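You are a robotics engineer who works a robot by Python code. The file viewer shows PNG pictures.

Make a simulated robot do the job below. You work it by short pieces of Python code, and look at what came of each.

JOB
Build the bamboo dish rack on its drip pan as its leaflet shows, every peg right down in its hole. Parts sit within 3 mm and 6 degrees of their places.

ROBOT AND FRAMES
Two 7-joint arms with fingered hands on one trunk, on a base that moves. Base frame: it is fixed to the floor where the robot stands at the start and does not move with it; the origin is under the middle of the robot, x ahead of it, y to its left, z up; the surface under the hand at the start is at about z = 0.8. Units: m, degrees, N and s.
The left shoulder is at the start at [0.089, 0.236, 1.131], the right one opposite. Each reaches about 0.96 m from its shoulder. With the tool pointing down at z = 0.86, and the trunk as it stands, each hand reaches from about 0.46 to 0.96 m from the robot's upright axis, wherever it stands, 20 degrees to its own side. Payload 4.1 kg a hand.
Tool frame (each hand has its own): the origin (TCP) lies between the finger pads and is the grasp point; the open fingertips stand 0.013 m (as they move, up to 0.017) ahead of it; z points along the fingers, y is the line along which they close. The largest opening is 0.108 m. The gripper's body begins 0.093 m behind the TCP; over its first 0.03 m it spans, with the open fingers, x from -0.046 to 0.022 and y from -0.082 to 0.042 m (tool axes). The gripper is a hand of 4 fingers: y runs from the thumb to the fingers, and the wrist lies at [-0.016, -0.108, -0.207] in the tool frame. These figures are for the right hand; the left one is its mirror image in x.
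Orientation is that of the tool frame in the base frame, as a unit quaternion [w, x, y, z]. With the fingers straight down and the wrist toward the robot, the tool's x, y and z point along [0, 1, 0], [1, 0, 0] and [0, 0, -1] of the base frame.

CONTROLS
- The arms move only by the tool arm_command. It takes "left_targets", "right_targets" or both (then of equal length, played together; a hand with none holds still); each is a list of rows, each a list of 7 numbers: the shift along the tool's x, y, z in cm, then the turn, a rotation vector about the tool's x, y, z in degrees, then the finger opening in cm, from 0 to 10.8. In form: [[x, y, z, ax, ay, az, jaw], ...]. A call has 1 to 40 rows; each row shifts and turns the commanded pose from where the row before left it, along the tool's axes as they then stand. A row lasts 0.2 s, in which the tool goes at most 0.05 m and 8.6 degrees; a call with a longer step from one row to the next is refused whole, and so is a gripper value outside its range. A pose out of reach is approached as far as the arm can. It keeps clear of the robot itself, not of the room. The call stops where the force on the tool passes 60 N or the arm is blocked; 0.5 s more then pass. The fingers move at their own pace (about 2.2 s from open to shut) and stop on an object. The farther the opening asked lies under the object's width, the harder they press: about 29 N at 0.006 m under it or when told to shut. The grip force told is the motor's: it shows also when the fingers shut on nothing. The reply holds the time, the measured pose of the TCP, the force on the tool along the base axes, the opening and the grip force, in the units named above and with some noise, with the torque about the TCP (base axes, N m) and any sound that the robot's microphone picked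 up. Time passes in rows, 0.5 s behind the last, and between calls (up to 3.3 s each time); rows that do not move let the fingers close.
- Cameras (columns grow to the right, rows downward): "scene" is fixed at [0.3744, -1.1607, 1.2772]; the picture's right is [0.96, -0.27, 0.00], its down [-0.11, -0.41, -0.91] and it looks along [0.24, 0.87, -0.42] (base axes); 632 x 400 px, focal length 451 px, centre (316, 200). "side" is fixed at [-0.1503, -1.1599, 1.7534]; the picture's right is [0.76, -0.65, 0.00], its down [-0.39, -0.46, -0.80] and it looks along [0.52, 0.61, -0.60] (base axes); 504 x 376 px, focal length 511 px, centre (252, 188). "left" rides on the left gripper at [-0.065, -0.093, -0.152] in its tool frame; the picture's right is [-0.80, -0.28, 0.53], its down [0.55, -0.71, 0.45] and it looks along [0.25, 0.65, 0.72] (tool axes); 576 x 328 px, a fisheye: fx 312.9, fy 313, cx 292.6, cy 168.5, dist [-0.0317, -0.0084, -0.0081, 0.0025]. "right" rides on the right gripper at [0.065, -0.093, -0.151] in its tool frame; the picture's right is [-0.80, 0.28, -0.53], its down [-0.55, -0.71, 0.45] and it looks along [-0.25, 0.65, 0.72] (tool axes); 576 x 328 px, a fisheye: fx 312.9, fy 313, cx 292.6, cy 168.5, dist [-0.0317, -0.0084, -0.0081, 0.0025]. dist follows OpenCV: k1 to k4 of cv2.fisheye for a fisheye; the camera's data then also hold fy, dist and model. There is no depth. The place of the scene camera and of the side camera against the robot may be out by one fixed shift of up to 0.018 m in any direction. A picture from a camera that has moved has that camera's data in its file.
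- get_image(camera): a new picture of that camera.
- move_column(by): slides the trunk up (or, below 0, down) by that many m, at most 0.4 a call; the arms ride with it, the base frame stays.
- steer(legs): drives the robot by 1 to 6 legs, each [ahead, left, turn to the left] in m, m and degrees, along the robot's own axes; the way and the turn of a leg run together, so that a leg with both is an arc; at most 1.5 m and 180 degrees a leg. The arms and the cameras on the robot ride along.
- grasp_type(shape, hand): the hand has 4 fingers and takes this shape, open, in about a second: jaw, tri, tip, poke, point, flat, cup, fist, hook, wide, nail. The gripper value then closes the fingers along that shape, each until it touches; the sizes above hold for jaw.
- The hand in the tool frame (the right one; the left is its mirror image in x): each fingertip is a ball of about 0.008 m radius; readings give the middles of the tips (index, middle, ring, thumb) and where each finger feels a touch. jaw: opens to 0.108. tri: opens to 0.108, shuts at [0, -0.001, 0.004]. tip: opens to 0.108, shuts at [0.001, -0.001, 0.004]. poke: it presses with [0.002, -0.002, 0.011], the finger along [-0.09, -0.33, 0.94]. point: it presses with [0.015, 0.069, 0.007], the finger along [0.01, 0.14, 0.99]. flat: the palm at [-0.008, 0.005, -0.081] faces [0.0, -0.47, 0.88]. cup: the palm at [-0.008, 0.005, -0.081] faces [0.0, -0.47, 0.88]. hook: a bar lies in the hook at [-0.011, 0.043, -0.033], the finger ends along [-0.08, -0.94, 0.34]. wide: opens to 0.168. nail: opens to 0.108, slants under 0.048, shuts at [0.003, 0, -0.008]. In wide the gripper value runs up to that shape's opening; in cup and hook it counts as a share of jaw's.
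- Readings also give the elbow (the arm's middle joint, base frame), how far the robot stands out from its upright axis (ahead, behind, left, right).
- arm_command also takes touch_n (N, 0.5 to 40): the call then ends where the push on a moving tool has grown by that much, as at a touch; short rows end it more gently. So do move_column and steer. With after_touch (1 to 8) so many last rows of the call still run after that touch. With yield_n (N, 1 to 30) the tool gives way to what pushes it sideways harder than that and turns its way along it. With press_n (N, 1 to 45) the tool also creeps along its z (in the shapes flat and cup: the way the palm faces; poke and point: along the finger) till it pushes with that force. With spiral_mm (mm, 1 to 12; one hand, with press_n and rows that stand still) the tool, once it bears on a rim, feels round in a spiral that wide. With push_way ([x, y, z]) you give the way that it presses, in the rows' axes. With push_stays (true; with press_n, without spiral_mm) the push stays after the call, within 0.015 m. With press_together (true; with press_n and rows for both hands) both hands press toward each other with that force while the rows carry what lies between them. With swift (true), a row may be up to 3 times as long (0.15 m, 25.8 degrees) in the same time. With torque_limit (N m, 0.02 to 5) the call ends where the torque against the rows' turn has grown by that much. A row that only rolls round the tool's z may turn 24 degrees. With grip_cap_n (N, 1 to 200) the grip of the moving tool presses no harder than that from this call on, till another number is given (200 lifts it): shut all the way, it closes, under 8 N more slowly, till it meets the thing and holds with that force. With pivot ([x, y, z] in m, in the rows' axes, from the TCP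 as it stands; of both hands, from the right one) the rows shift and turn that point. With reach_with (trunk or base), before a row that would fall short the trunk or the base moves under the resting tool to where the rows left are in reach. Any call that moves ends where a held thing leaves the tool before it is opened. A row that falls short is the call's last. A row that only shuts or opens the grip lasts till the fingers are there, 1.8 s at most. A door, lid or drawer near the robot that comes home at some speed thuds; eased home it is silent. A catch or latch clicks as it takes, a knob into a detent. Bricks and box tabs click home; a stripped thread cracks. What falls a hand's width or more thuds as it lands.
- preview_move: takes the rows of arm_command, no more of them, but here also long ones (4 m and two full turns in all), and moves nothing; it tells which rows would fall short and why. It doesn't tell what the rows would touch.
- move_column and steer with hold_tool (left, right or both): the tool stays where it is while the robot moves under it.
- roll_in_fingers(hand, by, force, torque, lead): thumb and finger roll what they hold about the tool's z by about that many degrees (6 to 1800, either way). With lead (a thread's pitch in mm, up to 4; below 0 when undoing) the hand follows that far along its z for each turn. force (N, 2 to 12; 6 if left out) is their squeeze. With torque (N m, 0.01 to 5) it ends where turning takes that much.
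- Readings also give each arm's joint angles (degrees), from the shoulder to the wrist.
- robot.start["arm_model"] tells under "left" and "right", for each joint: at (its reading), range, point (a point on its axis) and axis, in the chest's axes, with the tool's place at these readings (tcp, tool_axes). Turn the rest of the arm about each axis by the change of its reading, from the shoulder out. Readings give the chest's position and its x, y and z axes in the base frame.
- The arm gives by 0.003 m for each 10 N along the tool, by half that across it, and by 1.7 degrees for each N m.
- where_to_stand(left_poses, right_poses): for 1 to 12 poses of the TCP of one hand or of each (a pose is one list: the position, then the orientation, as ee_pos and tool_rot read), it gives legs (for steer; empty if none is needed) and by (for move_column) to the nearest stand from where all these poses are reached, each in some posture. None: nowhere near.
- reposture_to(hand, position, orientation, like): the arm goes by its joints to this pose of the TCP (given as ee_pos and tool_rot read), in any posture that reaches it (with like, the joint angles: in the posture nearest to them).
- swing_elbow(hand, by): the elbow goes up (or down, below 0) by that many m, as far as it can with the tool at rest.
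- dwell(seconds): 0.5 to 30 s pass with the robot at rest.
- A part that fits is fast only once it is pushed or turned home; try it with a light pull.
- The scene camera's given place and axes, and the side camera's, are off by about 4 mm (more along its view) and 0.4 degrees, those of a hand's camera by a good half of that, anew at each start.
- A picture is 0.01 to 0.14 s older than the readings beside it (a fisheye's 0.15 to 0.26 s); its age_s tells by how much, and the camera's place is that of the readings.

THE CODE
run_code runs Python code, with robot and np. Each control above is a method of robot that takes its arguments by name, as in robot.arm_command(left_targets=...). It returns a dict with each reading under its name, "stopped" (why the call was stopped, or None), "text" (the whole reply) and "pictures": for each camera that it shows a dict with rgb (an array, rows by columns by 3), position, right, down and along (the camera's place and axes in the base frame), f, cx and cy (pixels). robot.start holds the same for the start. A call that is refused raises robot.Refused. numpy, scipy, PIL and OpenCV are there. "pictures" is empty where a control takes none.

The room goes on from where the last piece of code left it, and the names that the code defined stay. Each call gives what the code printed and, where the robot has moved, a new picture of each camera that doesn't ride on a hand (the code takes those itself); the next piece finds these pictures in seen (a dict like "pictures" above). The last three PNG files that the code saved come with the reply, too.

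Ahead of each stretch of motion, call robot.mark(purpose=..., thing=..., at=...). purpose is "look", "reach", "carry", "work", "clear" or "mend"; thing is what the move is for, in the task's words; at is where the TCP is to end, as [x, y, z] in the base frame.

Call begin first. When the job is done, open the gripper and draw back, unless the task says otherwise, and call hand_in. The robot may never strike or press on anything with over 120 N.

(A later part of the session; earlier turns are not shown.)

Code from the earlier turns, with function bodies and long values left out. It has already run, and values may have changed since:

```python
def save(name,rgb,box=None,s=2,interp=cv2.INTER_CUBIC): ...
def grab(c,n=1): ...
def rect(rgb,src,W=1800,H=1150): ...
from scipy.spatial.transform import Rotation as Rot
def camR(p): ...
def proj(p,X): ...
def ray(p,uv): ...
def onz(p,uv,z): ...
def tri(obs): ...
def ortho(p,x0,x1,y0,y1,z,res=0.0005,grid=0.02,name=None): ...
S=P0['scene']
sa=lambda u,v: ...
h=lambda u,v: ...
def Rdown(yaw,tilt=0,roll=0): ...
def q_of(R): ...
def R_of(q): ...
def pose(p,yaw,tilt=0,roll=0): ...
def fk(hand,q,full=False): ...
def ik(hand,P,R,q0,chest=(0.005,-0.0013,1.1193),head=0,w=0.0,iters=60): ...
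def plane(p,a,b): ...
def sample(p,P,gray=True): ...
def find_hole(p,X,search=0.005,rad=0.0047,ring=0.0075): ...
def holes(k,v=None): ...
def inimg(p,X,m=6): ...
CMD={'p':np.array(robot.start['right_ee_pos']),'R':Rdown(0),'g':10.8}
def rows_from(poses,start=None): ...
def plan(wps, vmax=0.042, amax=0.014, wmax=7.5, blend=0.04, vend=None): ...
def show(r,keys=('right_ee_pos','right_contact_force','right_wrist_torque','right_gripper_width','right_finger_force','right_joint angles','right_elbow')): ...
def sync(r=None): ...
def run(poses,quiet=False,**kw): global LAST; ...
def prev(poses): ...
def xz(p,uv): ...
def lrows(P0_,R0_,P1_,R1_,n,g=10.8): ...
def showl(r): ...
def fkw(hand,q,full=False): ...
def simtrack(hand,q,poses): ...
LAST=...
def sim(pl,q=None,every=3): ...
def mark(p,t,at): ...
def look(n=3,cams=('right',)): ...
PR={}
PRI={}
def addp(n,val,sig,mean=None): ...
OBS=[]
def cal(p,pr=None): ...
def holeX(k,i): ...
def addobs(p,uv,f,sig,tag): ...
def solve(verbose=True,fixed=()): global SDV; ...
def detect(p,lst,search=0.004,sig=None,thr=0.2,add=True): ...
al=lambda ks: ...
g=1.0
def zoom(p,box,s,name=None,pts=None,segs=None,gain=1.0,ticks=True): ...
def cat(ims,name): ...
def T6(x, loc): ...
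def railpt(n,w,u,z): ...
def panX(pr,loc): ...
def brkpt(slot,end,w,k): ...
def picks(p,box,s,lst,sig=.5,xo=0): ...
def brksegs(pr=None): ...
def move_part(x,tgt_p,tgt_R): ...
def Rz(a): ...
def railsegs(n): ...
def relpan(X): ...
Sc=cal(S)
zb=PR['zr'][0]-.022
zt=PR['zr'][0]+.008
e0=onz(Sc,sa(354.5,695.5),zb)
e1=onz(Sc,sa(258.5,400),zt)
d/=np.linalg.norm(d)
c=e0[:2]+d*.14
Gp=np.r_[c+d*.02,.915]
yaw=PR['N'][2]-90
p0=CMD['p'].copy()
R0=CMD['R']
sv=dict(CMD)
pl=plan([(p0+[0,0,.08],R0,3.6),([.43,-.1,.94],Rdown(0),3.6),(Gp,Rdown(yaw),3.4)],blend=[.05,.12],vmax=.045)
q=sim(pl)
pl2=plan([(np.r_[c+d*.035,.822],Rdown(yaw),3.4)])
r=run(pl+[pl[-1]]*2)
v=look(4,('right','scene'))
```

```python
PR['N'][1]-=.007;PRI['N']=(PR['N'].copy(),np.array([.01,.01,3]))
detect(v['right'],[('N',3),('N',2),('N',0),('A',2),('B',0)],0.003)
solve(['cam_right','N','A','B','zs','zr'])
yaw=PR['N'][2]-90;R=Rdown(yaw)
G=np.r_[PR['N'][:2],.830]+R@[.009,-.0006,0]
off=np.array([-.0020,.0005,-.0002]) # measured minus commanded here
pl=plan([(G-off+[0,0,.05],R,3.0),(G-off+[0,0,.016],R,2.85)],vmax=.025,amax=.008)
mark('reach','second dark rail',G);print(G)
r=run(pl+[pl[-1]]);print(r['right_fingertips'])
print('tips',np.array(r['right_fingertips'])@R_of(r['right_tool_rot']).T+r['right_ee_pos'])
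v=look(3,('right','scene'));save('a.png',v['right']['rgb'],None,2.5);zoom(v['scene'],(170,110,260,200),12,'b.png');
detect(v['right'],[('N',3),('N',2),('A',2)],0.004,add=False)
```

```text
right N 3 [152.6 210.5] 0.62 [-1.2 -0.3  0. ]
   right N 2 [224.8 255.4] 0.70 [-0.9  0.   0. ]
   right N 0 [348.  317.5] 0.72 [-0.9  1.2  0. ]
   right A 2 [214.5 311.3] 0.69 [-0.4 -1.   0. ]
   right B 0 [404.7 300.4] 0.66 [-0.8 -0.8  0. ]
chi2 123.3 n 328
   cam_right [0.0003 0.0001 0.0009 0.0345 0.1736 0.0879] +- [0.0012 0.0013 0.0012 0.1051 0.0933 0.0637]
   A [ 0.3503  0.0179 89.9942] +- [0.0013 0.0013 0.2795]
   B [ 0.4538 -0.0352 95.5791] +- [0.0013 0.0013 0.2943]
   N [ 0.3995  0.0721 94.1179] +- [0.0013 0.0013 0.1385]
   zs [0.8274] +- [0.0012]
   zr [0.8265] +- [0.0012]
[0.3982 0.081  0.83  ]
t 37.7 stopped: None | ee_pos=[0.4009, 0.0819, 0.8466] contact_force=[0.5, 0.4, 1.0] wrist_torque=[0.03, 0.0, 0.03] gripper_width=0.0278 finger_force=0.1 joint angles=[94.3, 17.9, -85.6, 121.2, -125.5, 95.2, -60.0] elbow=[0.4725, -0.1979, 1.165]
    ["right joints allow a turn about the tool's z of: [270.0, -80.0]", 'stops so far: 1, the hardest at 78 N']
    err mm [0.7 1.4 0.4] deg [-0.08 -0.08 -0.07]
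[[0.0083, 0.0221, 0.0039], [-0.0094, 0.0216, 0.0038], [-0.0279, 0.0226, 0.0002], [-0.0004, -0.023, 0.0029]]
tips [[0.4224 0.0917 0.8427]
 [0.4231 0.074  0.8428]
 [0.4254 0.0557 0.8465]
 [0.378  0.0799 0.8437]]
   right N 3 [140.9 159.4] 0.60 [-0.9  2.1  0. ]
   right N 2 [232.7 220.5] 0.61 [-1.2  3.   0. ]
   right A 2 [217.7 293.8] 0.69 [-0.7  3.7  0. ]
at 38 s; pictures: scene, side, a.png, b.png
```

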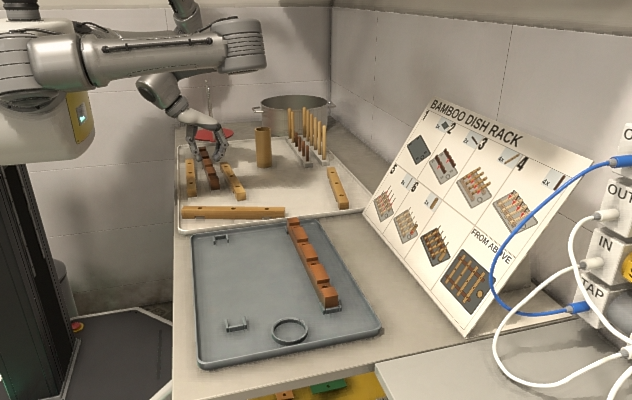

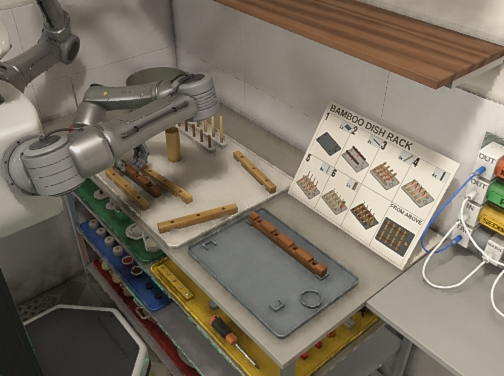

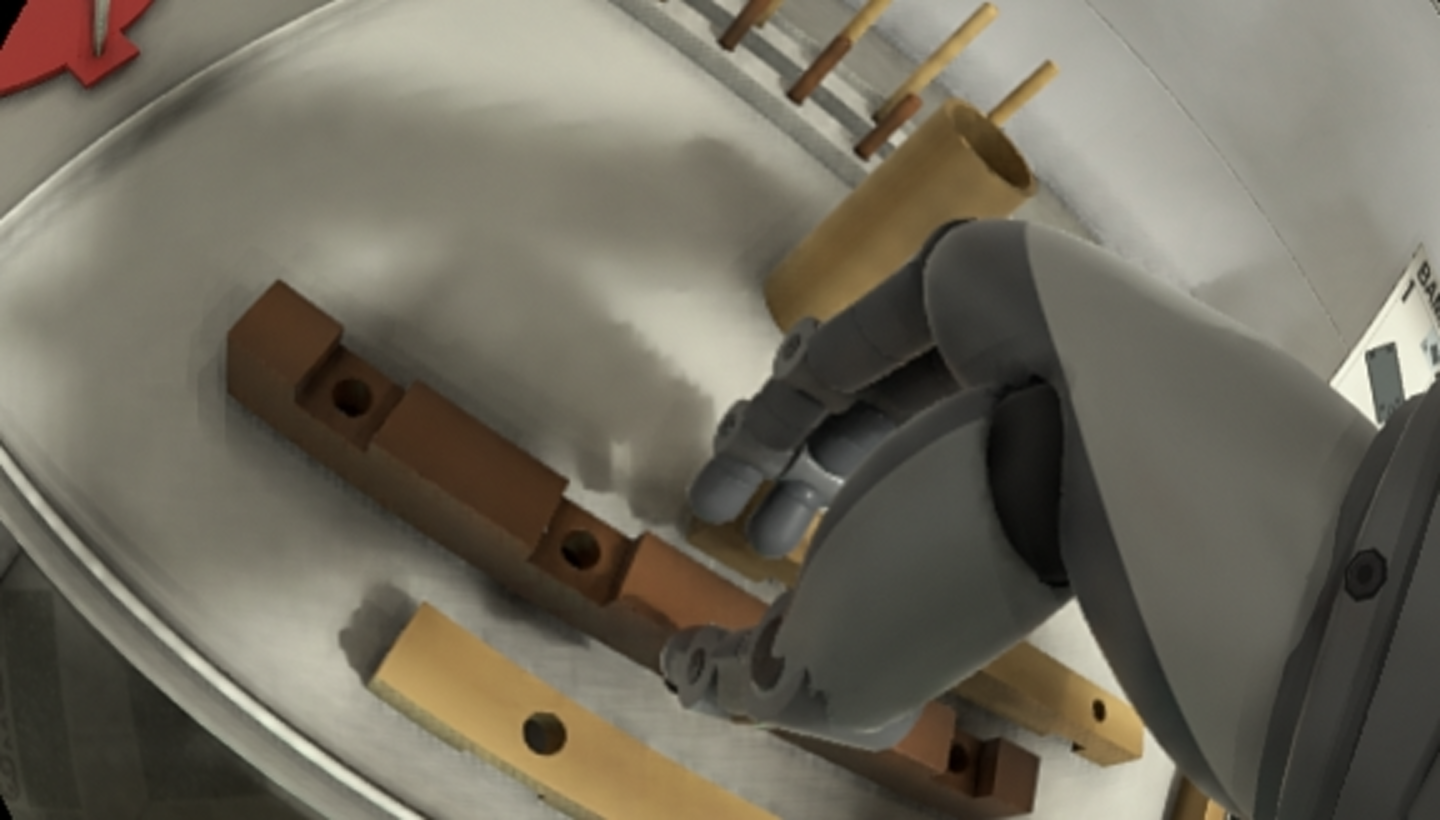

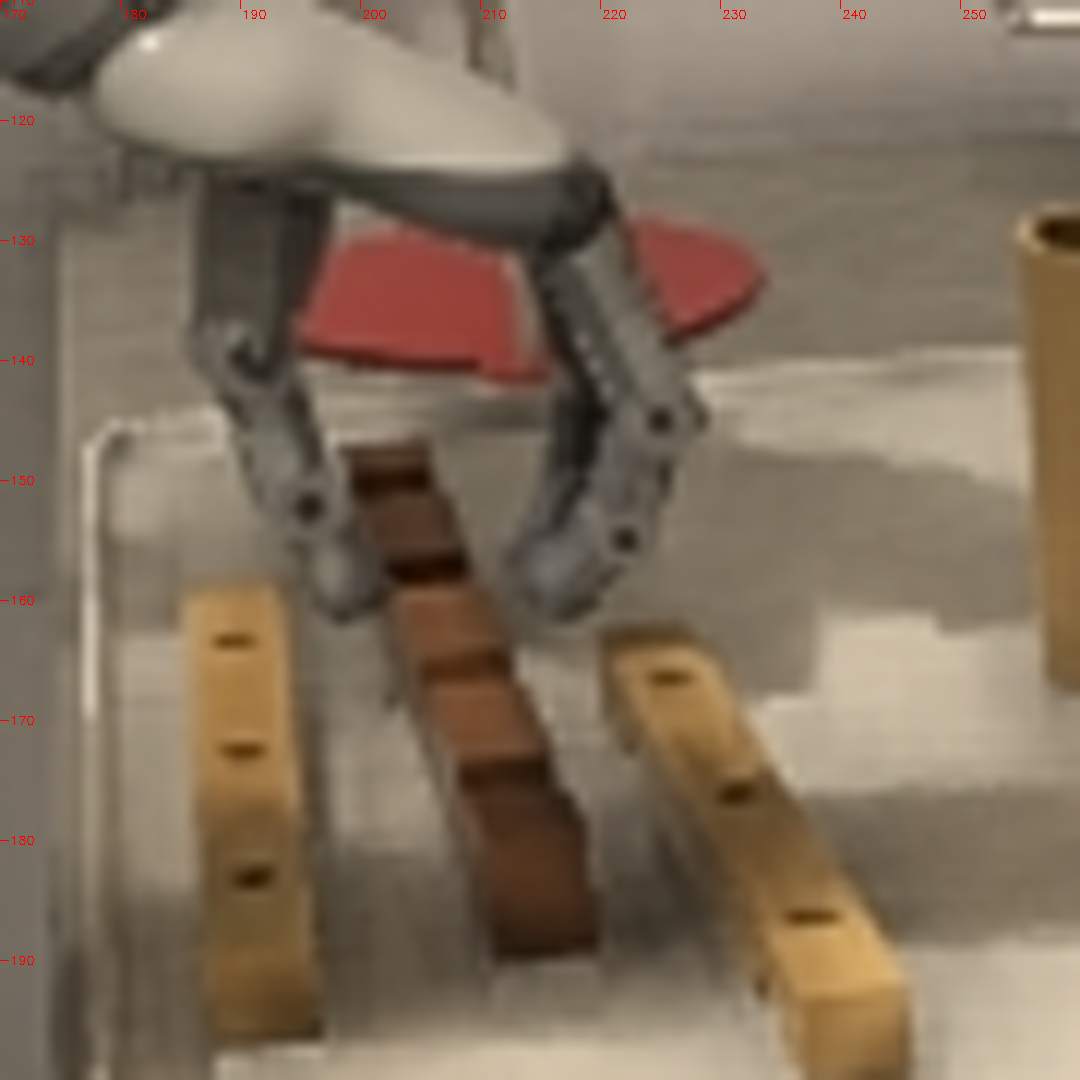

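```python
p0=CMD['p'].copy();dG=G-np.array(LAST['right_ee_pos'])
pl=[(p0+dG*[.7,.7,.15],R,2.85),(p0+dG*[1,1,.4],R,2.85),(p0+dG*[1,1,.75],R,2.85),(p0+dG,R,2.85),(p0+dG,R,2.85)]
r=run(pl,touch_n=4)
print('tips',np.array(r['right_fingertips'])@R_of(r['right_tool_rot']).T+r['right_ee_pos'])
if not r['stopped']:
    g=1.0;r=run([(CMD['p'],R,g)],grip_cap_n=15);print(r['right_fingertips'],r.get('right_touch'))
v=look(3,('right','scene'));save('a.png',v['right']['rgb'],None,2.5);zoom(v['scene'],(170,110,260,200),12,'b.png');
detect(v['right'],[('N',3),('N',2),('N',0),('A',2),('B',0)],0.006,add=False)
```

```text
t 39.0 stopped: None | ee_pos=[0.3972, 0.0797, 0.8304] contact_force=[-0.8, 0.4, -0.1] wrist_torque=[-0.02, 0.01, 0.02] gripper_width=0.028 finger_force=0.0 joint angles=[93.0, 17.0, -87.3, 121.2, -127.5, 95.1, -58.8] elbow=[0.473, -0.1946, 1.1539]
    ["right joints allow a turn about the tool's z of: [270.0, -80.0]", 'stops so far: 1, the hardest at 78 N']
    err mm [-0.4  0.1  0.8] deg [-0.08 -0.08 -0.07]
tips [[0.4187 0.0895 0.8265]
 [0.4194 0.0718 0.8266]
 [0.4217 0.0535 0.8303]
 [0.3743 0.0777 0.8275]]
t 40.3 stopped: None | ee_pos=[0.397, 0.0798, 0.8304] contact_force=[0.1, -0.6, 0.3] wrist_torque=[-0.02, -0.02, 0.03] gripper_width=0.0186 finger_force=15.6 joint angles=[93.1, 17.0, -87.3, 121.2, -127.4, 95.1, -58.8] elbow=[0.473, -0.1946, 1.1539]
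    ["right joints allow a turn about the tool's z of: [270.0, -80.0]", 'stops so far: 1, the hardest at 78 N']
    err mm [-0.6  0.2  0.8] deg [-0.08 -0.08 -0.07]
[[0.0076, 0.0156, 0.0034], [-0.0088, 0.0162, 0.0038], [-0.0281, 0.0143, -0.0003], [0.0007, -0.0165, 0.0032]] [[0.0091, 0.0106, 0.0036], [-0.009, 0.0103, 0.0036], [-0.0269, 0.009, 0.0003], [-0.0008, -0.0105, 0.0025]]
   right N 3 [150.1 133.5] 0.60 [5.2 4.3 0. ]
   right N 2 [245.4 203.6] 0.59 [1.6 3.3 0. ]
   right N 0 [401.6 302.6] 0.59 [-4.6 -0.4  0. ]
   right A 2 [231.1 283.9] 0.67 [0.8 2.8 0. ]
   right B 0 [453.3 278.2] 0.13 [-2.4  4.6  0. ]
at 40 s; pictures: scene, side, a.png, b.png
```

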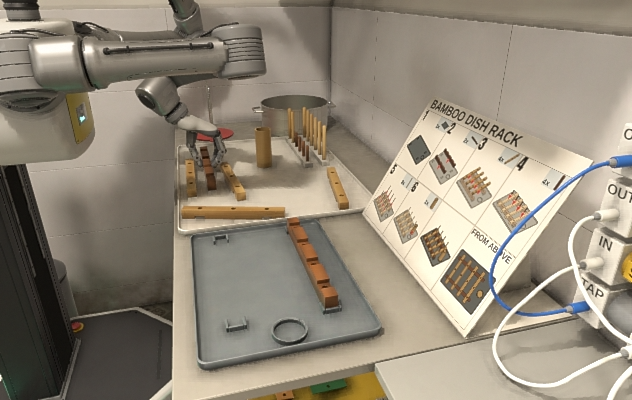

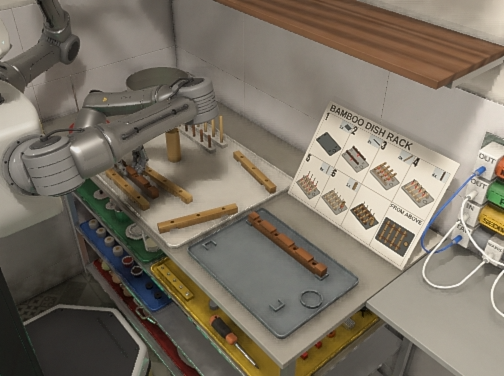

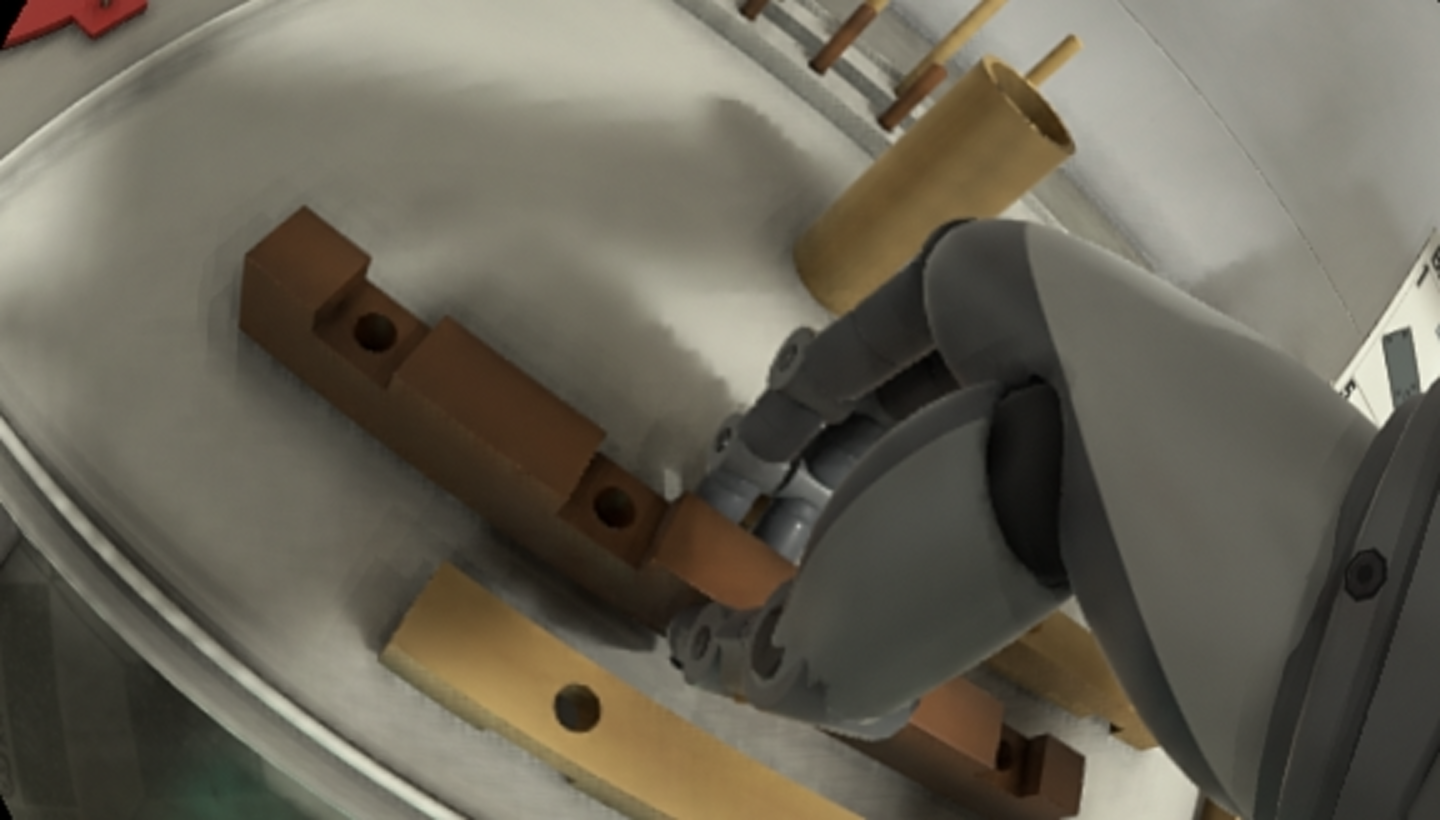

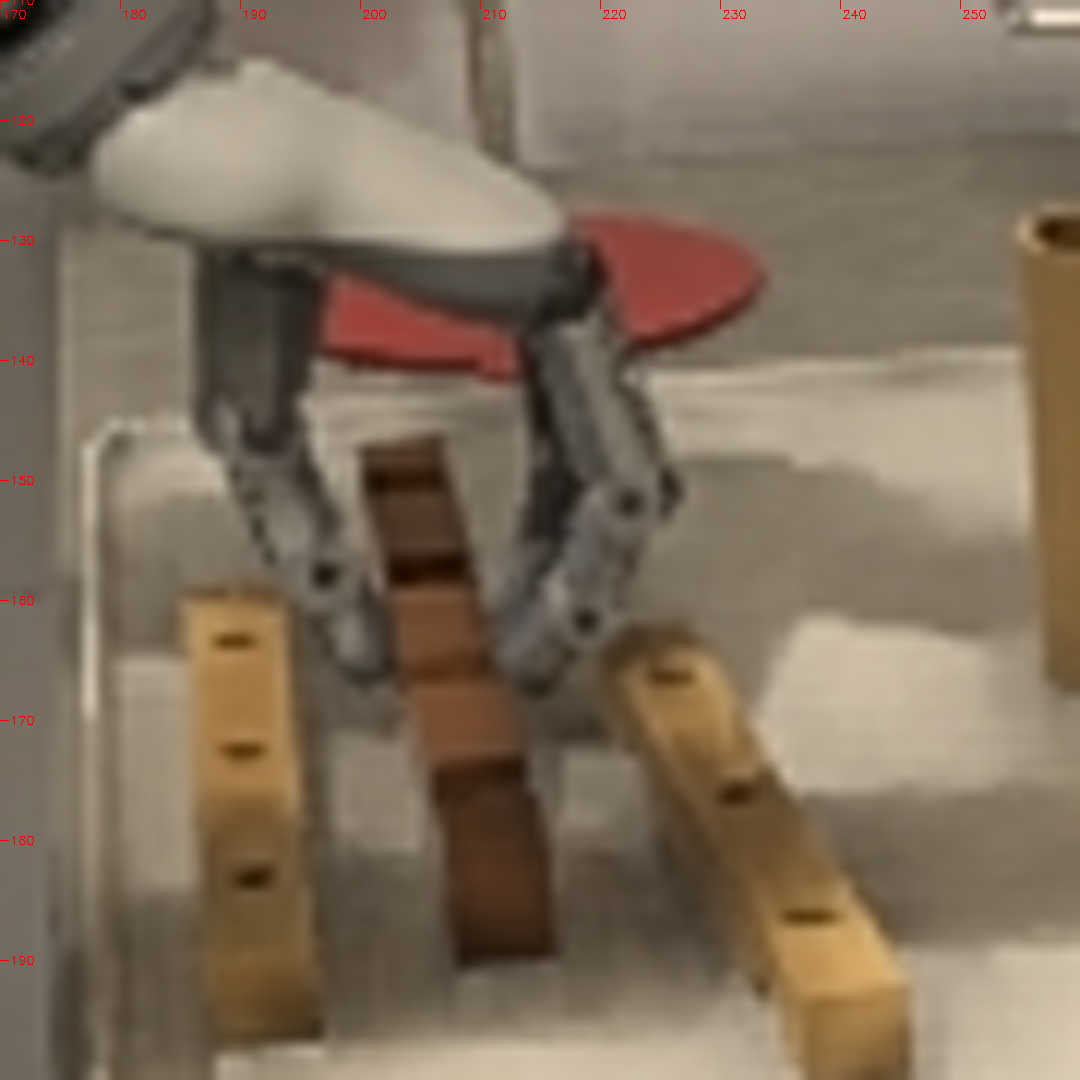

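```python
p0=CMD['p'].copy();R0=CMD['R']
tg=panX(PR,[-.075,.006,0]);tg[2]=.853
pl=plan([(p0+[0,0,.07],R0,g),([.41,-.2,.905],Rdown(2.7),g),(np.r_[tg[:2],.895],Rdown(2.7),g),(tg,Rdown(2.7),g)],blend=[.04,.1,.035],vmax=.04,amax=.009)
sim(pl);o=prev(pl)
if 'every row is in reach' in o['text']:
    mark('carry','second dark rail to the near brackets of the drip pan',tg);r=run(pl+[pl[-1]]*4);print(r['right_fingertips'],r['right_touch'],r['right_mean force'])
    v=look(4,('right','scene','side'));save('a.png',v['right']['rgb'],None,2.5)
    cat([zoom(v['right'],(65,60,175,180),8,gain=1.4),zoom(v['right'],(380,265,450,328),10,gain=1.4)],'b.png')
    cat([zoom(v['scene'],(210,265,260,340),13,gain=1.2),zoom(v['side'],(250,265,295,320),16,gain=1.2)],'c.png')
```

```text
[0.398 0.078 0.875] [  96.   20.  -83.  123. -122.   95.  -61.] [ 0.473 -0.205  1.186]
    [ 0.402 -0.022  0.902] [  96.   37.  -82.  136. -121.   93.  -64.] [ 0.459 -0.314  1.215]
    [ 0.407 -0.139  0.904] [  93.   62.  -85.  146. -124.   84.  -74.] [ 0.386 -0.459  1.232]
    [ 0.407 -0.257  0.903] [  89.   91.  -91.  147. -126.   64.  -95.] [ 0.227 -0.573  1.246]
    [ 0.403 -0.375  0.898] [  85.  114.  -99.  138. -117.   42. -127.] [ 0.074 -0.597  1.251]
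    [ 0.4   -0.461  0.874] [  79.  121. -105.  126. -104.   27. -152.] [ 0.031 -0.591  1.255]
    [ 0.4   -0.462  0.853] [  78.  119. -107.  125. -110.   24. -147.] [ 0.045 -0.594  1.252]
20 rows: right hand would fall short: row 9, 10, 11, 12, 13, 14, 15, 16, 17 (row 9: joint 4 at its end (1 is at the shoulder); short by 0.03 m and 0.0 degrees; another posture of the arm reaches the last pose; with reach_with the robot looks for a place from which the rows are in reach)
right fingertips at the last pose, as now bent (base frame): [[0.415, -0.453, 0.849], [0.415, -0.47, 0.849], [0.415, -0.489, 0.853], [0.382, -0.463, 0.85]]
at 40 s; pictures: scene, side
```

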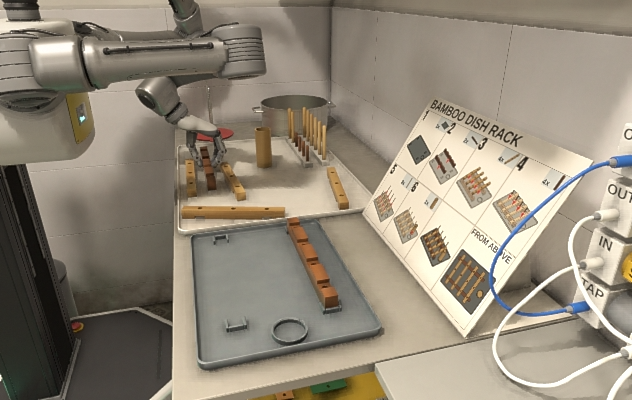

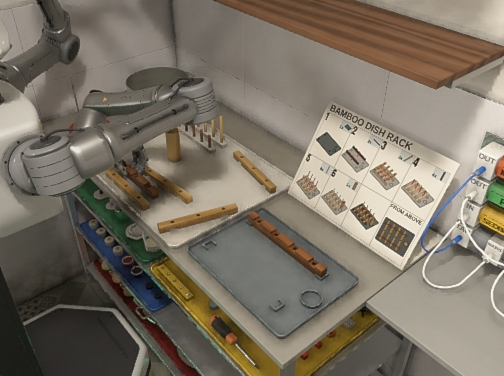

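```python
pl=plan([(p0+[0,0,.07],R0,g),([.475,-.22,.90],Rdown(2.7),g),(np.r_[tg[:2],.89],Rdown(2.7),g),(tg,Rdown(2.7),g)],blend=[.04,.1,.03],vmax=.04,amax=.009)
sim(pl);o=prev(pl)
if 'every row is in reach' in o['text']:
    mark('carry','second dark rail to the near brackets of the drip pan',tg);r=run(pl+[pl[-1]]*4);print(r['right_fingertips'],r['right_touch'],r['right_mean force'])
    v=look(4,('right','scene','side'));save('a.png',v['right']['rgb'],None,2.5)
    cat([zoom(v['right'],(75,70,185,190),8,gain=1.4),zoom(v['right'],(380,265,450,328),10,gain=1.4)],'b.png')
    cat([zoom(v['scene'],(210,265,260,340),13,gain=1.2),zoom(v['side'],(250,265,295,320),16,gain=1.2)],'c.png')
```

```text
[0.398 0.078 0.873] [  96.   20.  -83.  123. -122.   95.  -61.] [ 0.473 -0.204  1.185]
    [ 0.421 -0.013  0.9  ] [  96.   38.  -83.  132. -121.   91.  -67.] [ 0.459 -0.316  1.214]
    [ 0.45  -0.122  0.9  ] [  92.   60.  -86.  138. -124.   80.  -79.] [ 0.394 -0.45   1.227]
    [ 0.461 -0.234  0.899] [  89.   83.  -90.  139. -124.   64.  -96.] [ 0.277 -0.551  1.238]
    [ 0.436 -0.344  0.895] [  85.  105.  -96.  136. -120.   47. -118.] [ 0.138 -0.596  1.247]
    [ 0.405 -0.446  0.889] [  80.  120. -102.  127. -105.   30. -149.] [ 0.034 -0.592  1.255]
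    [ 0.4   -0.462  0.853] [  77.  118. -106.  125. -110.   24. -147.] [ 0.045 -0.594  1.252]
21 rows: every row is in reach
right fingertips at the last pose, as now bent (base frame): [[0.415, -0.453, 0.848], [0.416, -0.47, 0.848], [0.415, -0.489, 0.852], [0.382, -0.463, 0.849]]
t 46.6 stopped: None | ee_pos=[0.3995, -0.4619, 0.8534] contact_force=[0.6, -0.1, -0.6] wrist_torque=[-0.03, 0.0, -0.01] gripper_width=0.0167 finger_force=15.2 joint angles=[74.0, 118.5, -102.5, 126.2, -111.7, 24.9, -143.9] elbow=[0.0444, -0.5961, 1.2536]
    ["right joints allow a turn about the tool's z of: [340.0, 0.0]", 'stops so far: 1, the hardest at 78 N']
    err mm [-0.1  0.5  0.4] deg [ 0.08  0.24 -0.27]
[[0.009, 0.0153, 0.0033], [-0.0088, 0.0162, 0.0038], [-0.0281, 0.0143, -0.0003], [0.0007, -0.0165, 0.0032]] [[0.0093, 0.0108, 0.0044], [-0.0086, 0.0091, 0.0038], [-0.0269, 0.0092, -0.0001], [-0.0001, -0.0118, 0.0036]] [-0.07, -0.16, -1.07]
at 47 s; pictures: scene, side, a.png, b.png, c.png
```

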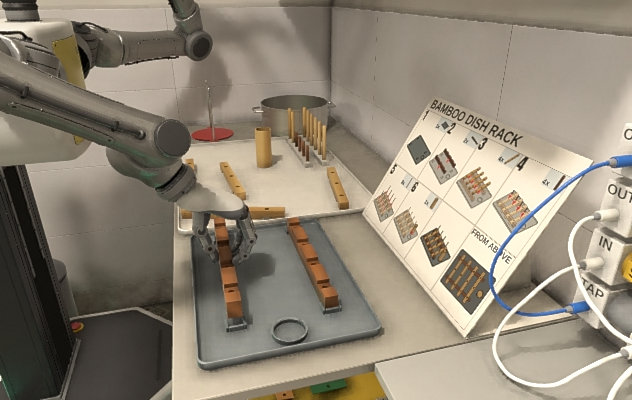

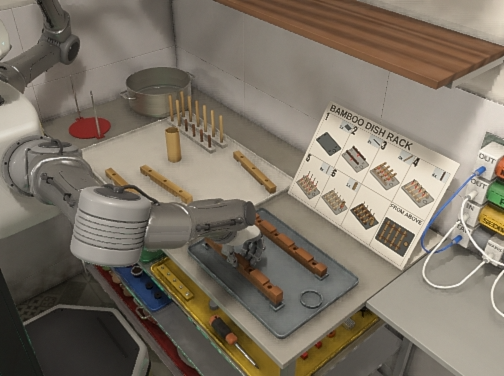

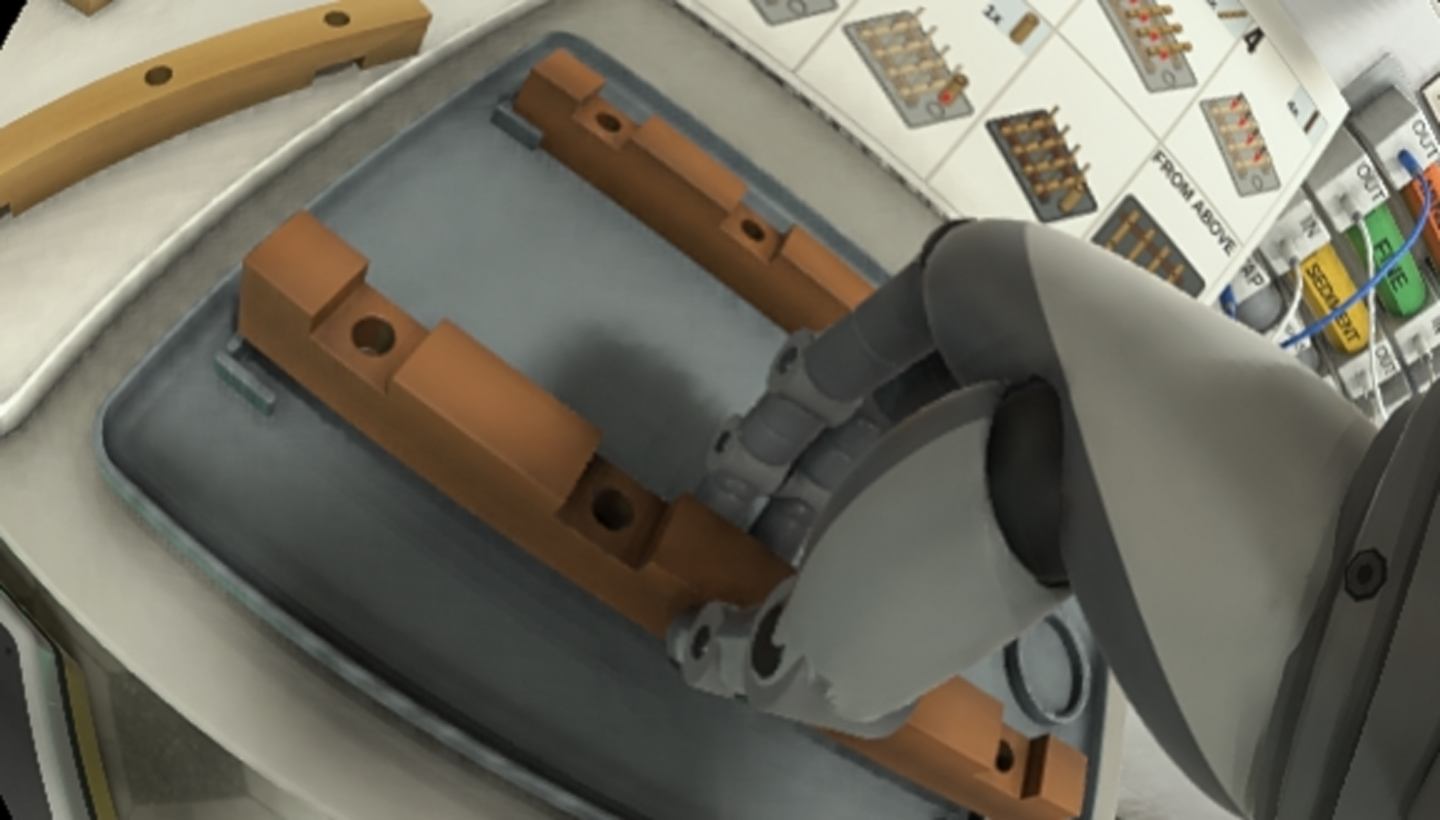

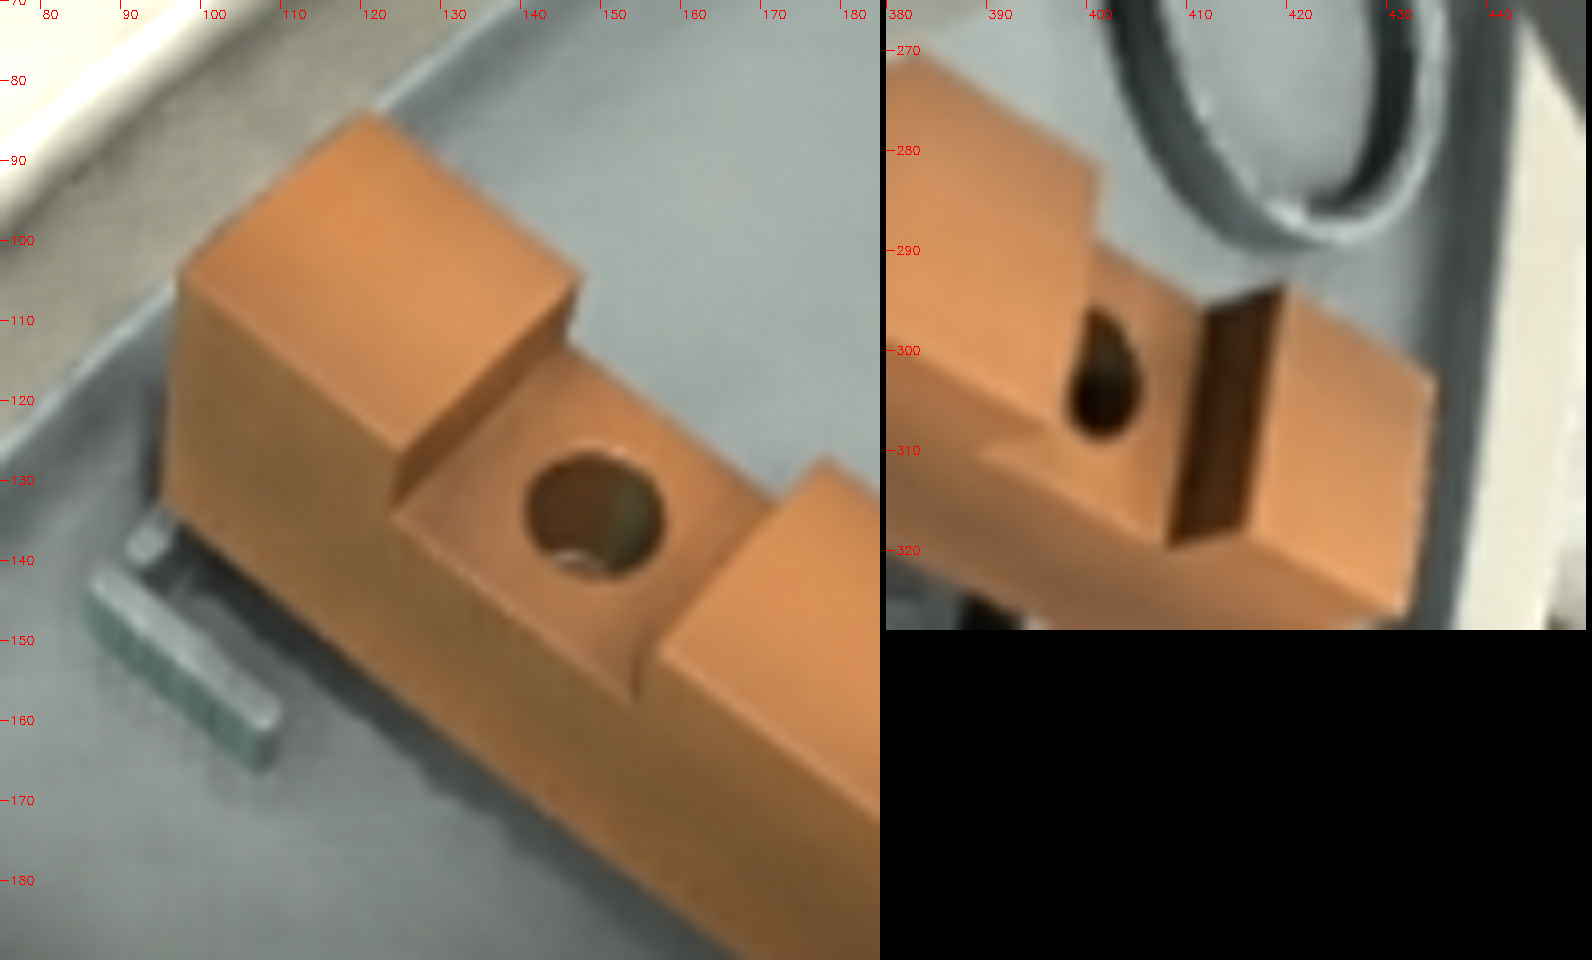

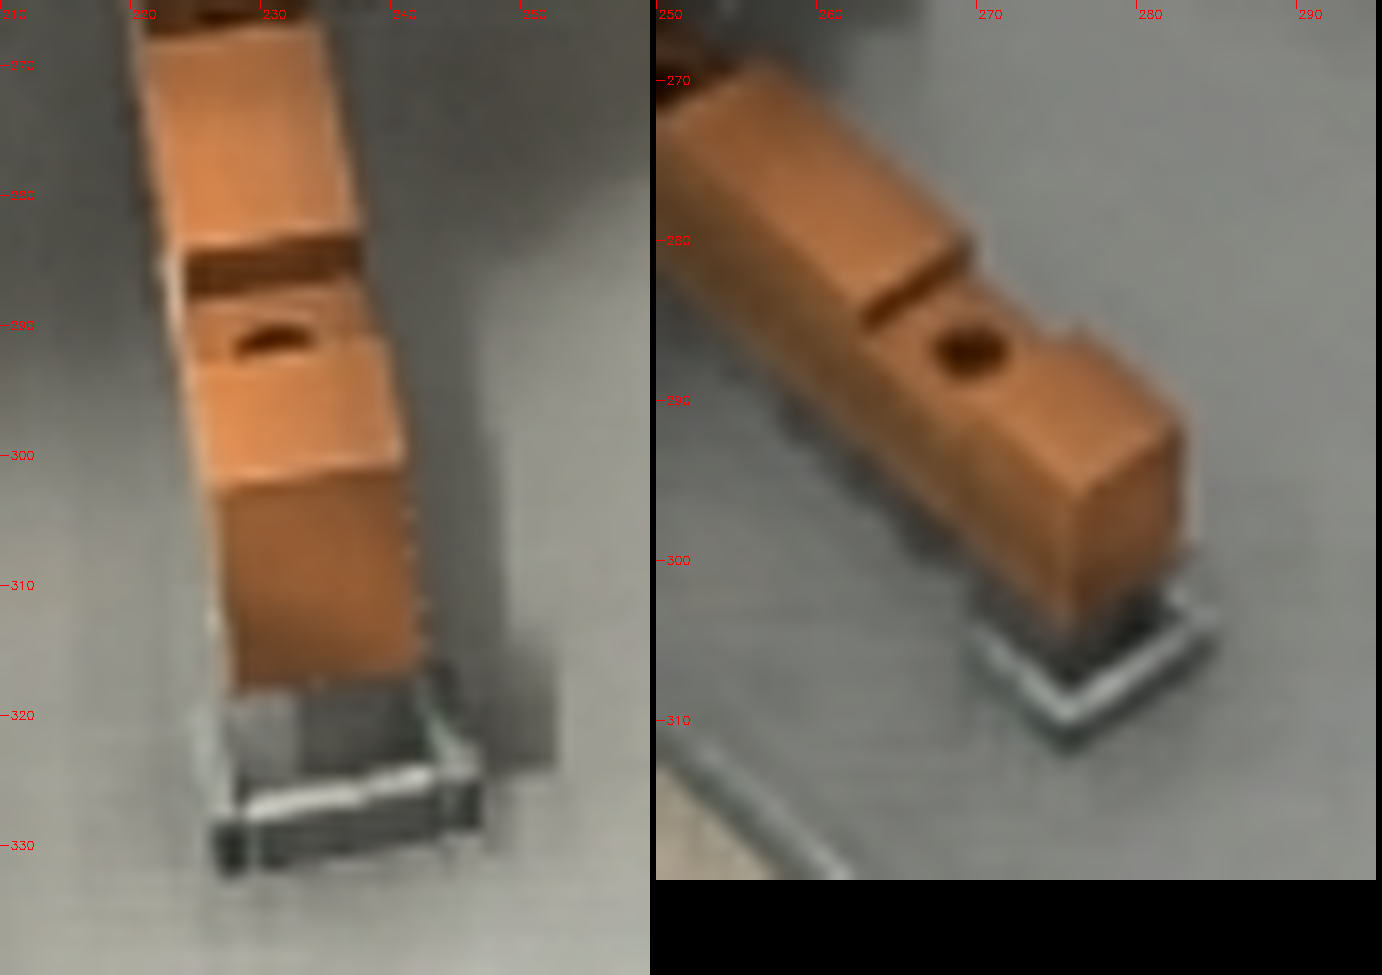

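```python
for k in PR:
    if k[0]=='v': PRI[k]=(np.zeros(6),np.array([.0011]*3+[.08]*3))
def addobs(p,uv,f,sig,tag):
    if p['cam'] in('right','left') and 'v%d'%p['id'] not in PR: addp('v%d'%p['id'],np.zeros(6),[.0011]*3+[.08]*3)
    OBS.append((p['id'],np.array(uv,float),f,sig,tag))
def det(p,f,tag,search=.004,thr=.25,sig=.3,add=True):
    q=cal(p);X=f(PR)
    if not inimg(q,X): return
    uv,s,Y=find_hole(q,X,search);print('  ',p['cam'],tag,np.round(uv,1),'%.2f'%s,np.round((Y-X)*1000,1))
    if s>thr and add: addobs(p,uv,f,sig,tag)
addp('R2',[.399,-.467,.85,0,0,0],[.02]*3+[5]*3);addp('R1s',[.549,-.4677,.8285,0,0,0],[.002,.002,.003,.05,.05,.5])
n='R2';H=v['right']
picks(H,(75,70),8,[((367,106),railpt(n,1,(1,),'t')),((180,270),railpt(n,-1,(1,),'t')),((160,503),railpt(n,-1,(1,),'b')),((585,273),railpt(n,1,(3,1),'t')),((399,452),railpt(n,-1,(3,1),'t')),((391,508),railpt(n,-1,(3,1),'f')),((566,341),railpt(n,1,(3,1),'f')),((825,454),railpt(n,1,(3,-1),'t')),((652,648),railpt(n,-1,(3,-1),'t')),((637,704),railpt(n,-1,(3,-1),'f')),((595,514),railpt(n,0,(3,0),'f')),
 ((97,577),brkpt(-1,1,-1,1)),((274,719),brkpt(-1,1,-1,0))])
picks(H,(380,265),10,[((1439,380),railpt(n,1,(-1,),'t')),((1406,616),railpt(n,-1,(-1,),'t')),((1287,281),railpt(n,1,(0,-1),'t')),((1247,529),railpt(n,-1,(0,-1),'t')),((1167,549),railpt(n,-1,(0,-1),'f')),((1205,310),railpt(n,1,(0,-1),'f')),((1102,164),railpt(n,1,(0,1),'t'))],.5,886)
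picks(H,(0,0),2.5,[((612,509),railpt(n,0,(2,0),'f'))])
picks(v['scene'],(210,265),13,[((218,489),railpt(n,-1,(-1,),'t')),((406,462),railpt(n,1,(-1,),'t')),((233,701),railpt(n,-1,(-1,),'b')),((420,675),railpt(n,1,(-1,),'b')),((181,251),railpt(n,-1,(0,1),'t')),((362,229),railpt(n,1,(0,1),'t')),((224,820),brkpt(-1,-1,-1,1)),((461,778),brkpt(-1,-1,1,1))],.4)
picks(v['side'],(250,265),16,[((1073,490),railpt(n,-1,(-1,),'t')),((1186,421),railpt(n,1,(-1,),'t')),((1070,637),railpt(n,-1,(-1,),'b')),((970,353),railpt(n,0,(0,0),'f')),((1065,720),brkpt(-1,-1,-1,1))],.45,656)
for i in(2,3): det(H,railpt('R1s',0,(i,0),'f'),('R1s',i))
for i in range(4): det(v['side'],railpt('R1s',0,(i,0),'f'),('R1s',i),sig=.35)
detect(H,[('C',1),('C',2)])
solve(['cam_right','pan','brk','R2','R1s','zs','zr','C'])
print(PR['v%d'%H['id']])
for e in(1,-1): print(e,np.round(1000*(relpan(railpt(n,0,(e,),'b')(PR))-[-.075,e*.14,0]),1),np.round(1000*(relpan(railpt('R1s',0,(e,),'b')(PR))-[.075,e*.14,0]),1))
```

```text
right ('R1s', 2) [301.2  92.3] 0.53 [0.9 2.6 0. ]
   right ('R1s', 3) [243.7  49.1] 0.48 [0.9 2.3 0. ]
   side ('R1s', 0) [314.  263.9] 0.49 [ 0.1 -0.9  0. ]
   side ('R1s', 1) [294.7 248.8] 0.41 [ 0.7 -1.   0. ]
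   side ('R1s', 2) [276.3 234.8] 0.41 [ 0.3 -0.8  0. ]
   side ('R1s', 3) [259.3 221.5] 0.36 [ 0.9 -0.7  0. ]
   right C 1 [63.4 30.3] 0.48 [0.4 2.8 0. ]
   right C 2 [134.9   7.6] 0.47 [0.3 2.5 0. ]
chi2 124.2 n 412
   cam_right [0.0001 0.0003 0.0003 0.0625 0.1693 0.0554] +- [0.0012 0.0012 0.0011 0.1175 0.12   0.0844]
   C [  0.4365  -0.2324 -16.9197] +- [0.0012 0.0012 0.2725]
   zs [0.8277] +- [0.0012]
   zr [0.8268] +- [0.0012]
   pan [ 0.474  -0.4678 -0.0253  0.8148] +- [0.0012 0.0012 0.0988 0.0012]
   brk [0.0136 0.1224 0.144  0.1423] +- [0.0001 0.0002 0.0002 0.0006]
   R2 [ 0.3995 -0.4682  0.8492 -0.4148  1.2373 -0.2679] +- [0.0012 0.0012 0.0012 0.1599 0.457  0.1335]
   R1s [ 0.5499 -0.4669  0.8276  0.002  -0.     -0.0762] +- [0.0012 0.0012 0.0013 0.0496 0.05   0.269 ]
[ 0.0011  0.0012  0.0007  0.0109 -0.0167  0.0238]
1 [ 0.7 -0.8 11.7] [ 1.1  0.7 -8.9]
-1 [-0.5 -0.4 13.7] [ 0.8  1.1 -8.9]
at 47 s; pictures: none, as the robot has not moved
```

```python
def slerp(Ra,Rb,t): return Ra@Rot.from_rotvec(t*Rot.from_matrix(Ra.T@Rb).as_rotvec()).as_matrix()
t=panX(PR,[-.075+.0003,.0004,0]);t[2]=PR['pan'][3]+.007+.022
P,R=move_part(PR['R2'],t,Rz(PR['pan'][2]));print(P)
pl=[(CMD['p']*.5+P*.5,slerp(CMD['R'],R,.5),g),(P,R,g)]+[(P-[0,0,dz],R,g) for dz in (.003,.0055,.008,.0105,.013,.015,.017,.019,.021)]
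mark('work','second dark rail into the near brackets',P-[0,0,.016])
r=run(pl,touch_n=4);print(r['right_fingertips'],'sank',P[2]-r['right_ee_pos'][2])
CMD['p'][2]=r['right_ee_pos'][2]
v=look(3,('right','scene','side'));save('a.png',v['right']['rgb'],None,2.5)
cat([zoom(v['scene'],(210,265,260,340),13,gain=1.2),zoom(v['side'],(250,265,295,320),16,gain=1.2)],'c.png')
```

```text
[ 0.3992 -0.4616  0.8477]
t 48.8 stopped: stopped in row 9 (right hand): the force on the tool changed by as much as was asked; the commanded pose now lies on the row's line, as far along as the tool got | ee_pos=[0.3988, -0.4615, 0.8346] contact_force=[-0.4, -0.5, -0.1] wrist_torque=[0.09, 0.0, -0.03] gripper_width=0.0169 finger_force=14.7 joint angles=[73.2, 117.2, -104.4, 126.4, -119.4, 21.8, -137.1] elbow=[0.052, -0.5973, 1.2493]
    ["right joints allow a turn about the tool's z of: [360.0, 0.0]", 'stops so far: 1, the hardest at 78 N', "stopped in row 9 (right hand): the force on the tool changed by as much as was asked; the commanded pose now lies on the row's line, as far along as the tool got"]
    err mm [-0.4  0.1  7.9] deg [ 0.1  -0.05  0.06]
[[0.009, 0.0153, 0.0033], [-0.0096, 0.0156, 0.0034], [-0.0281, 0.0143, -0.0003], [0.0007, -0.0165, 0.0032]] sank 0.013057117035476629
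at 49 s; pictures: scene, side, a.png, c.png
```

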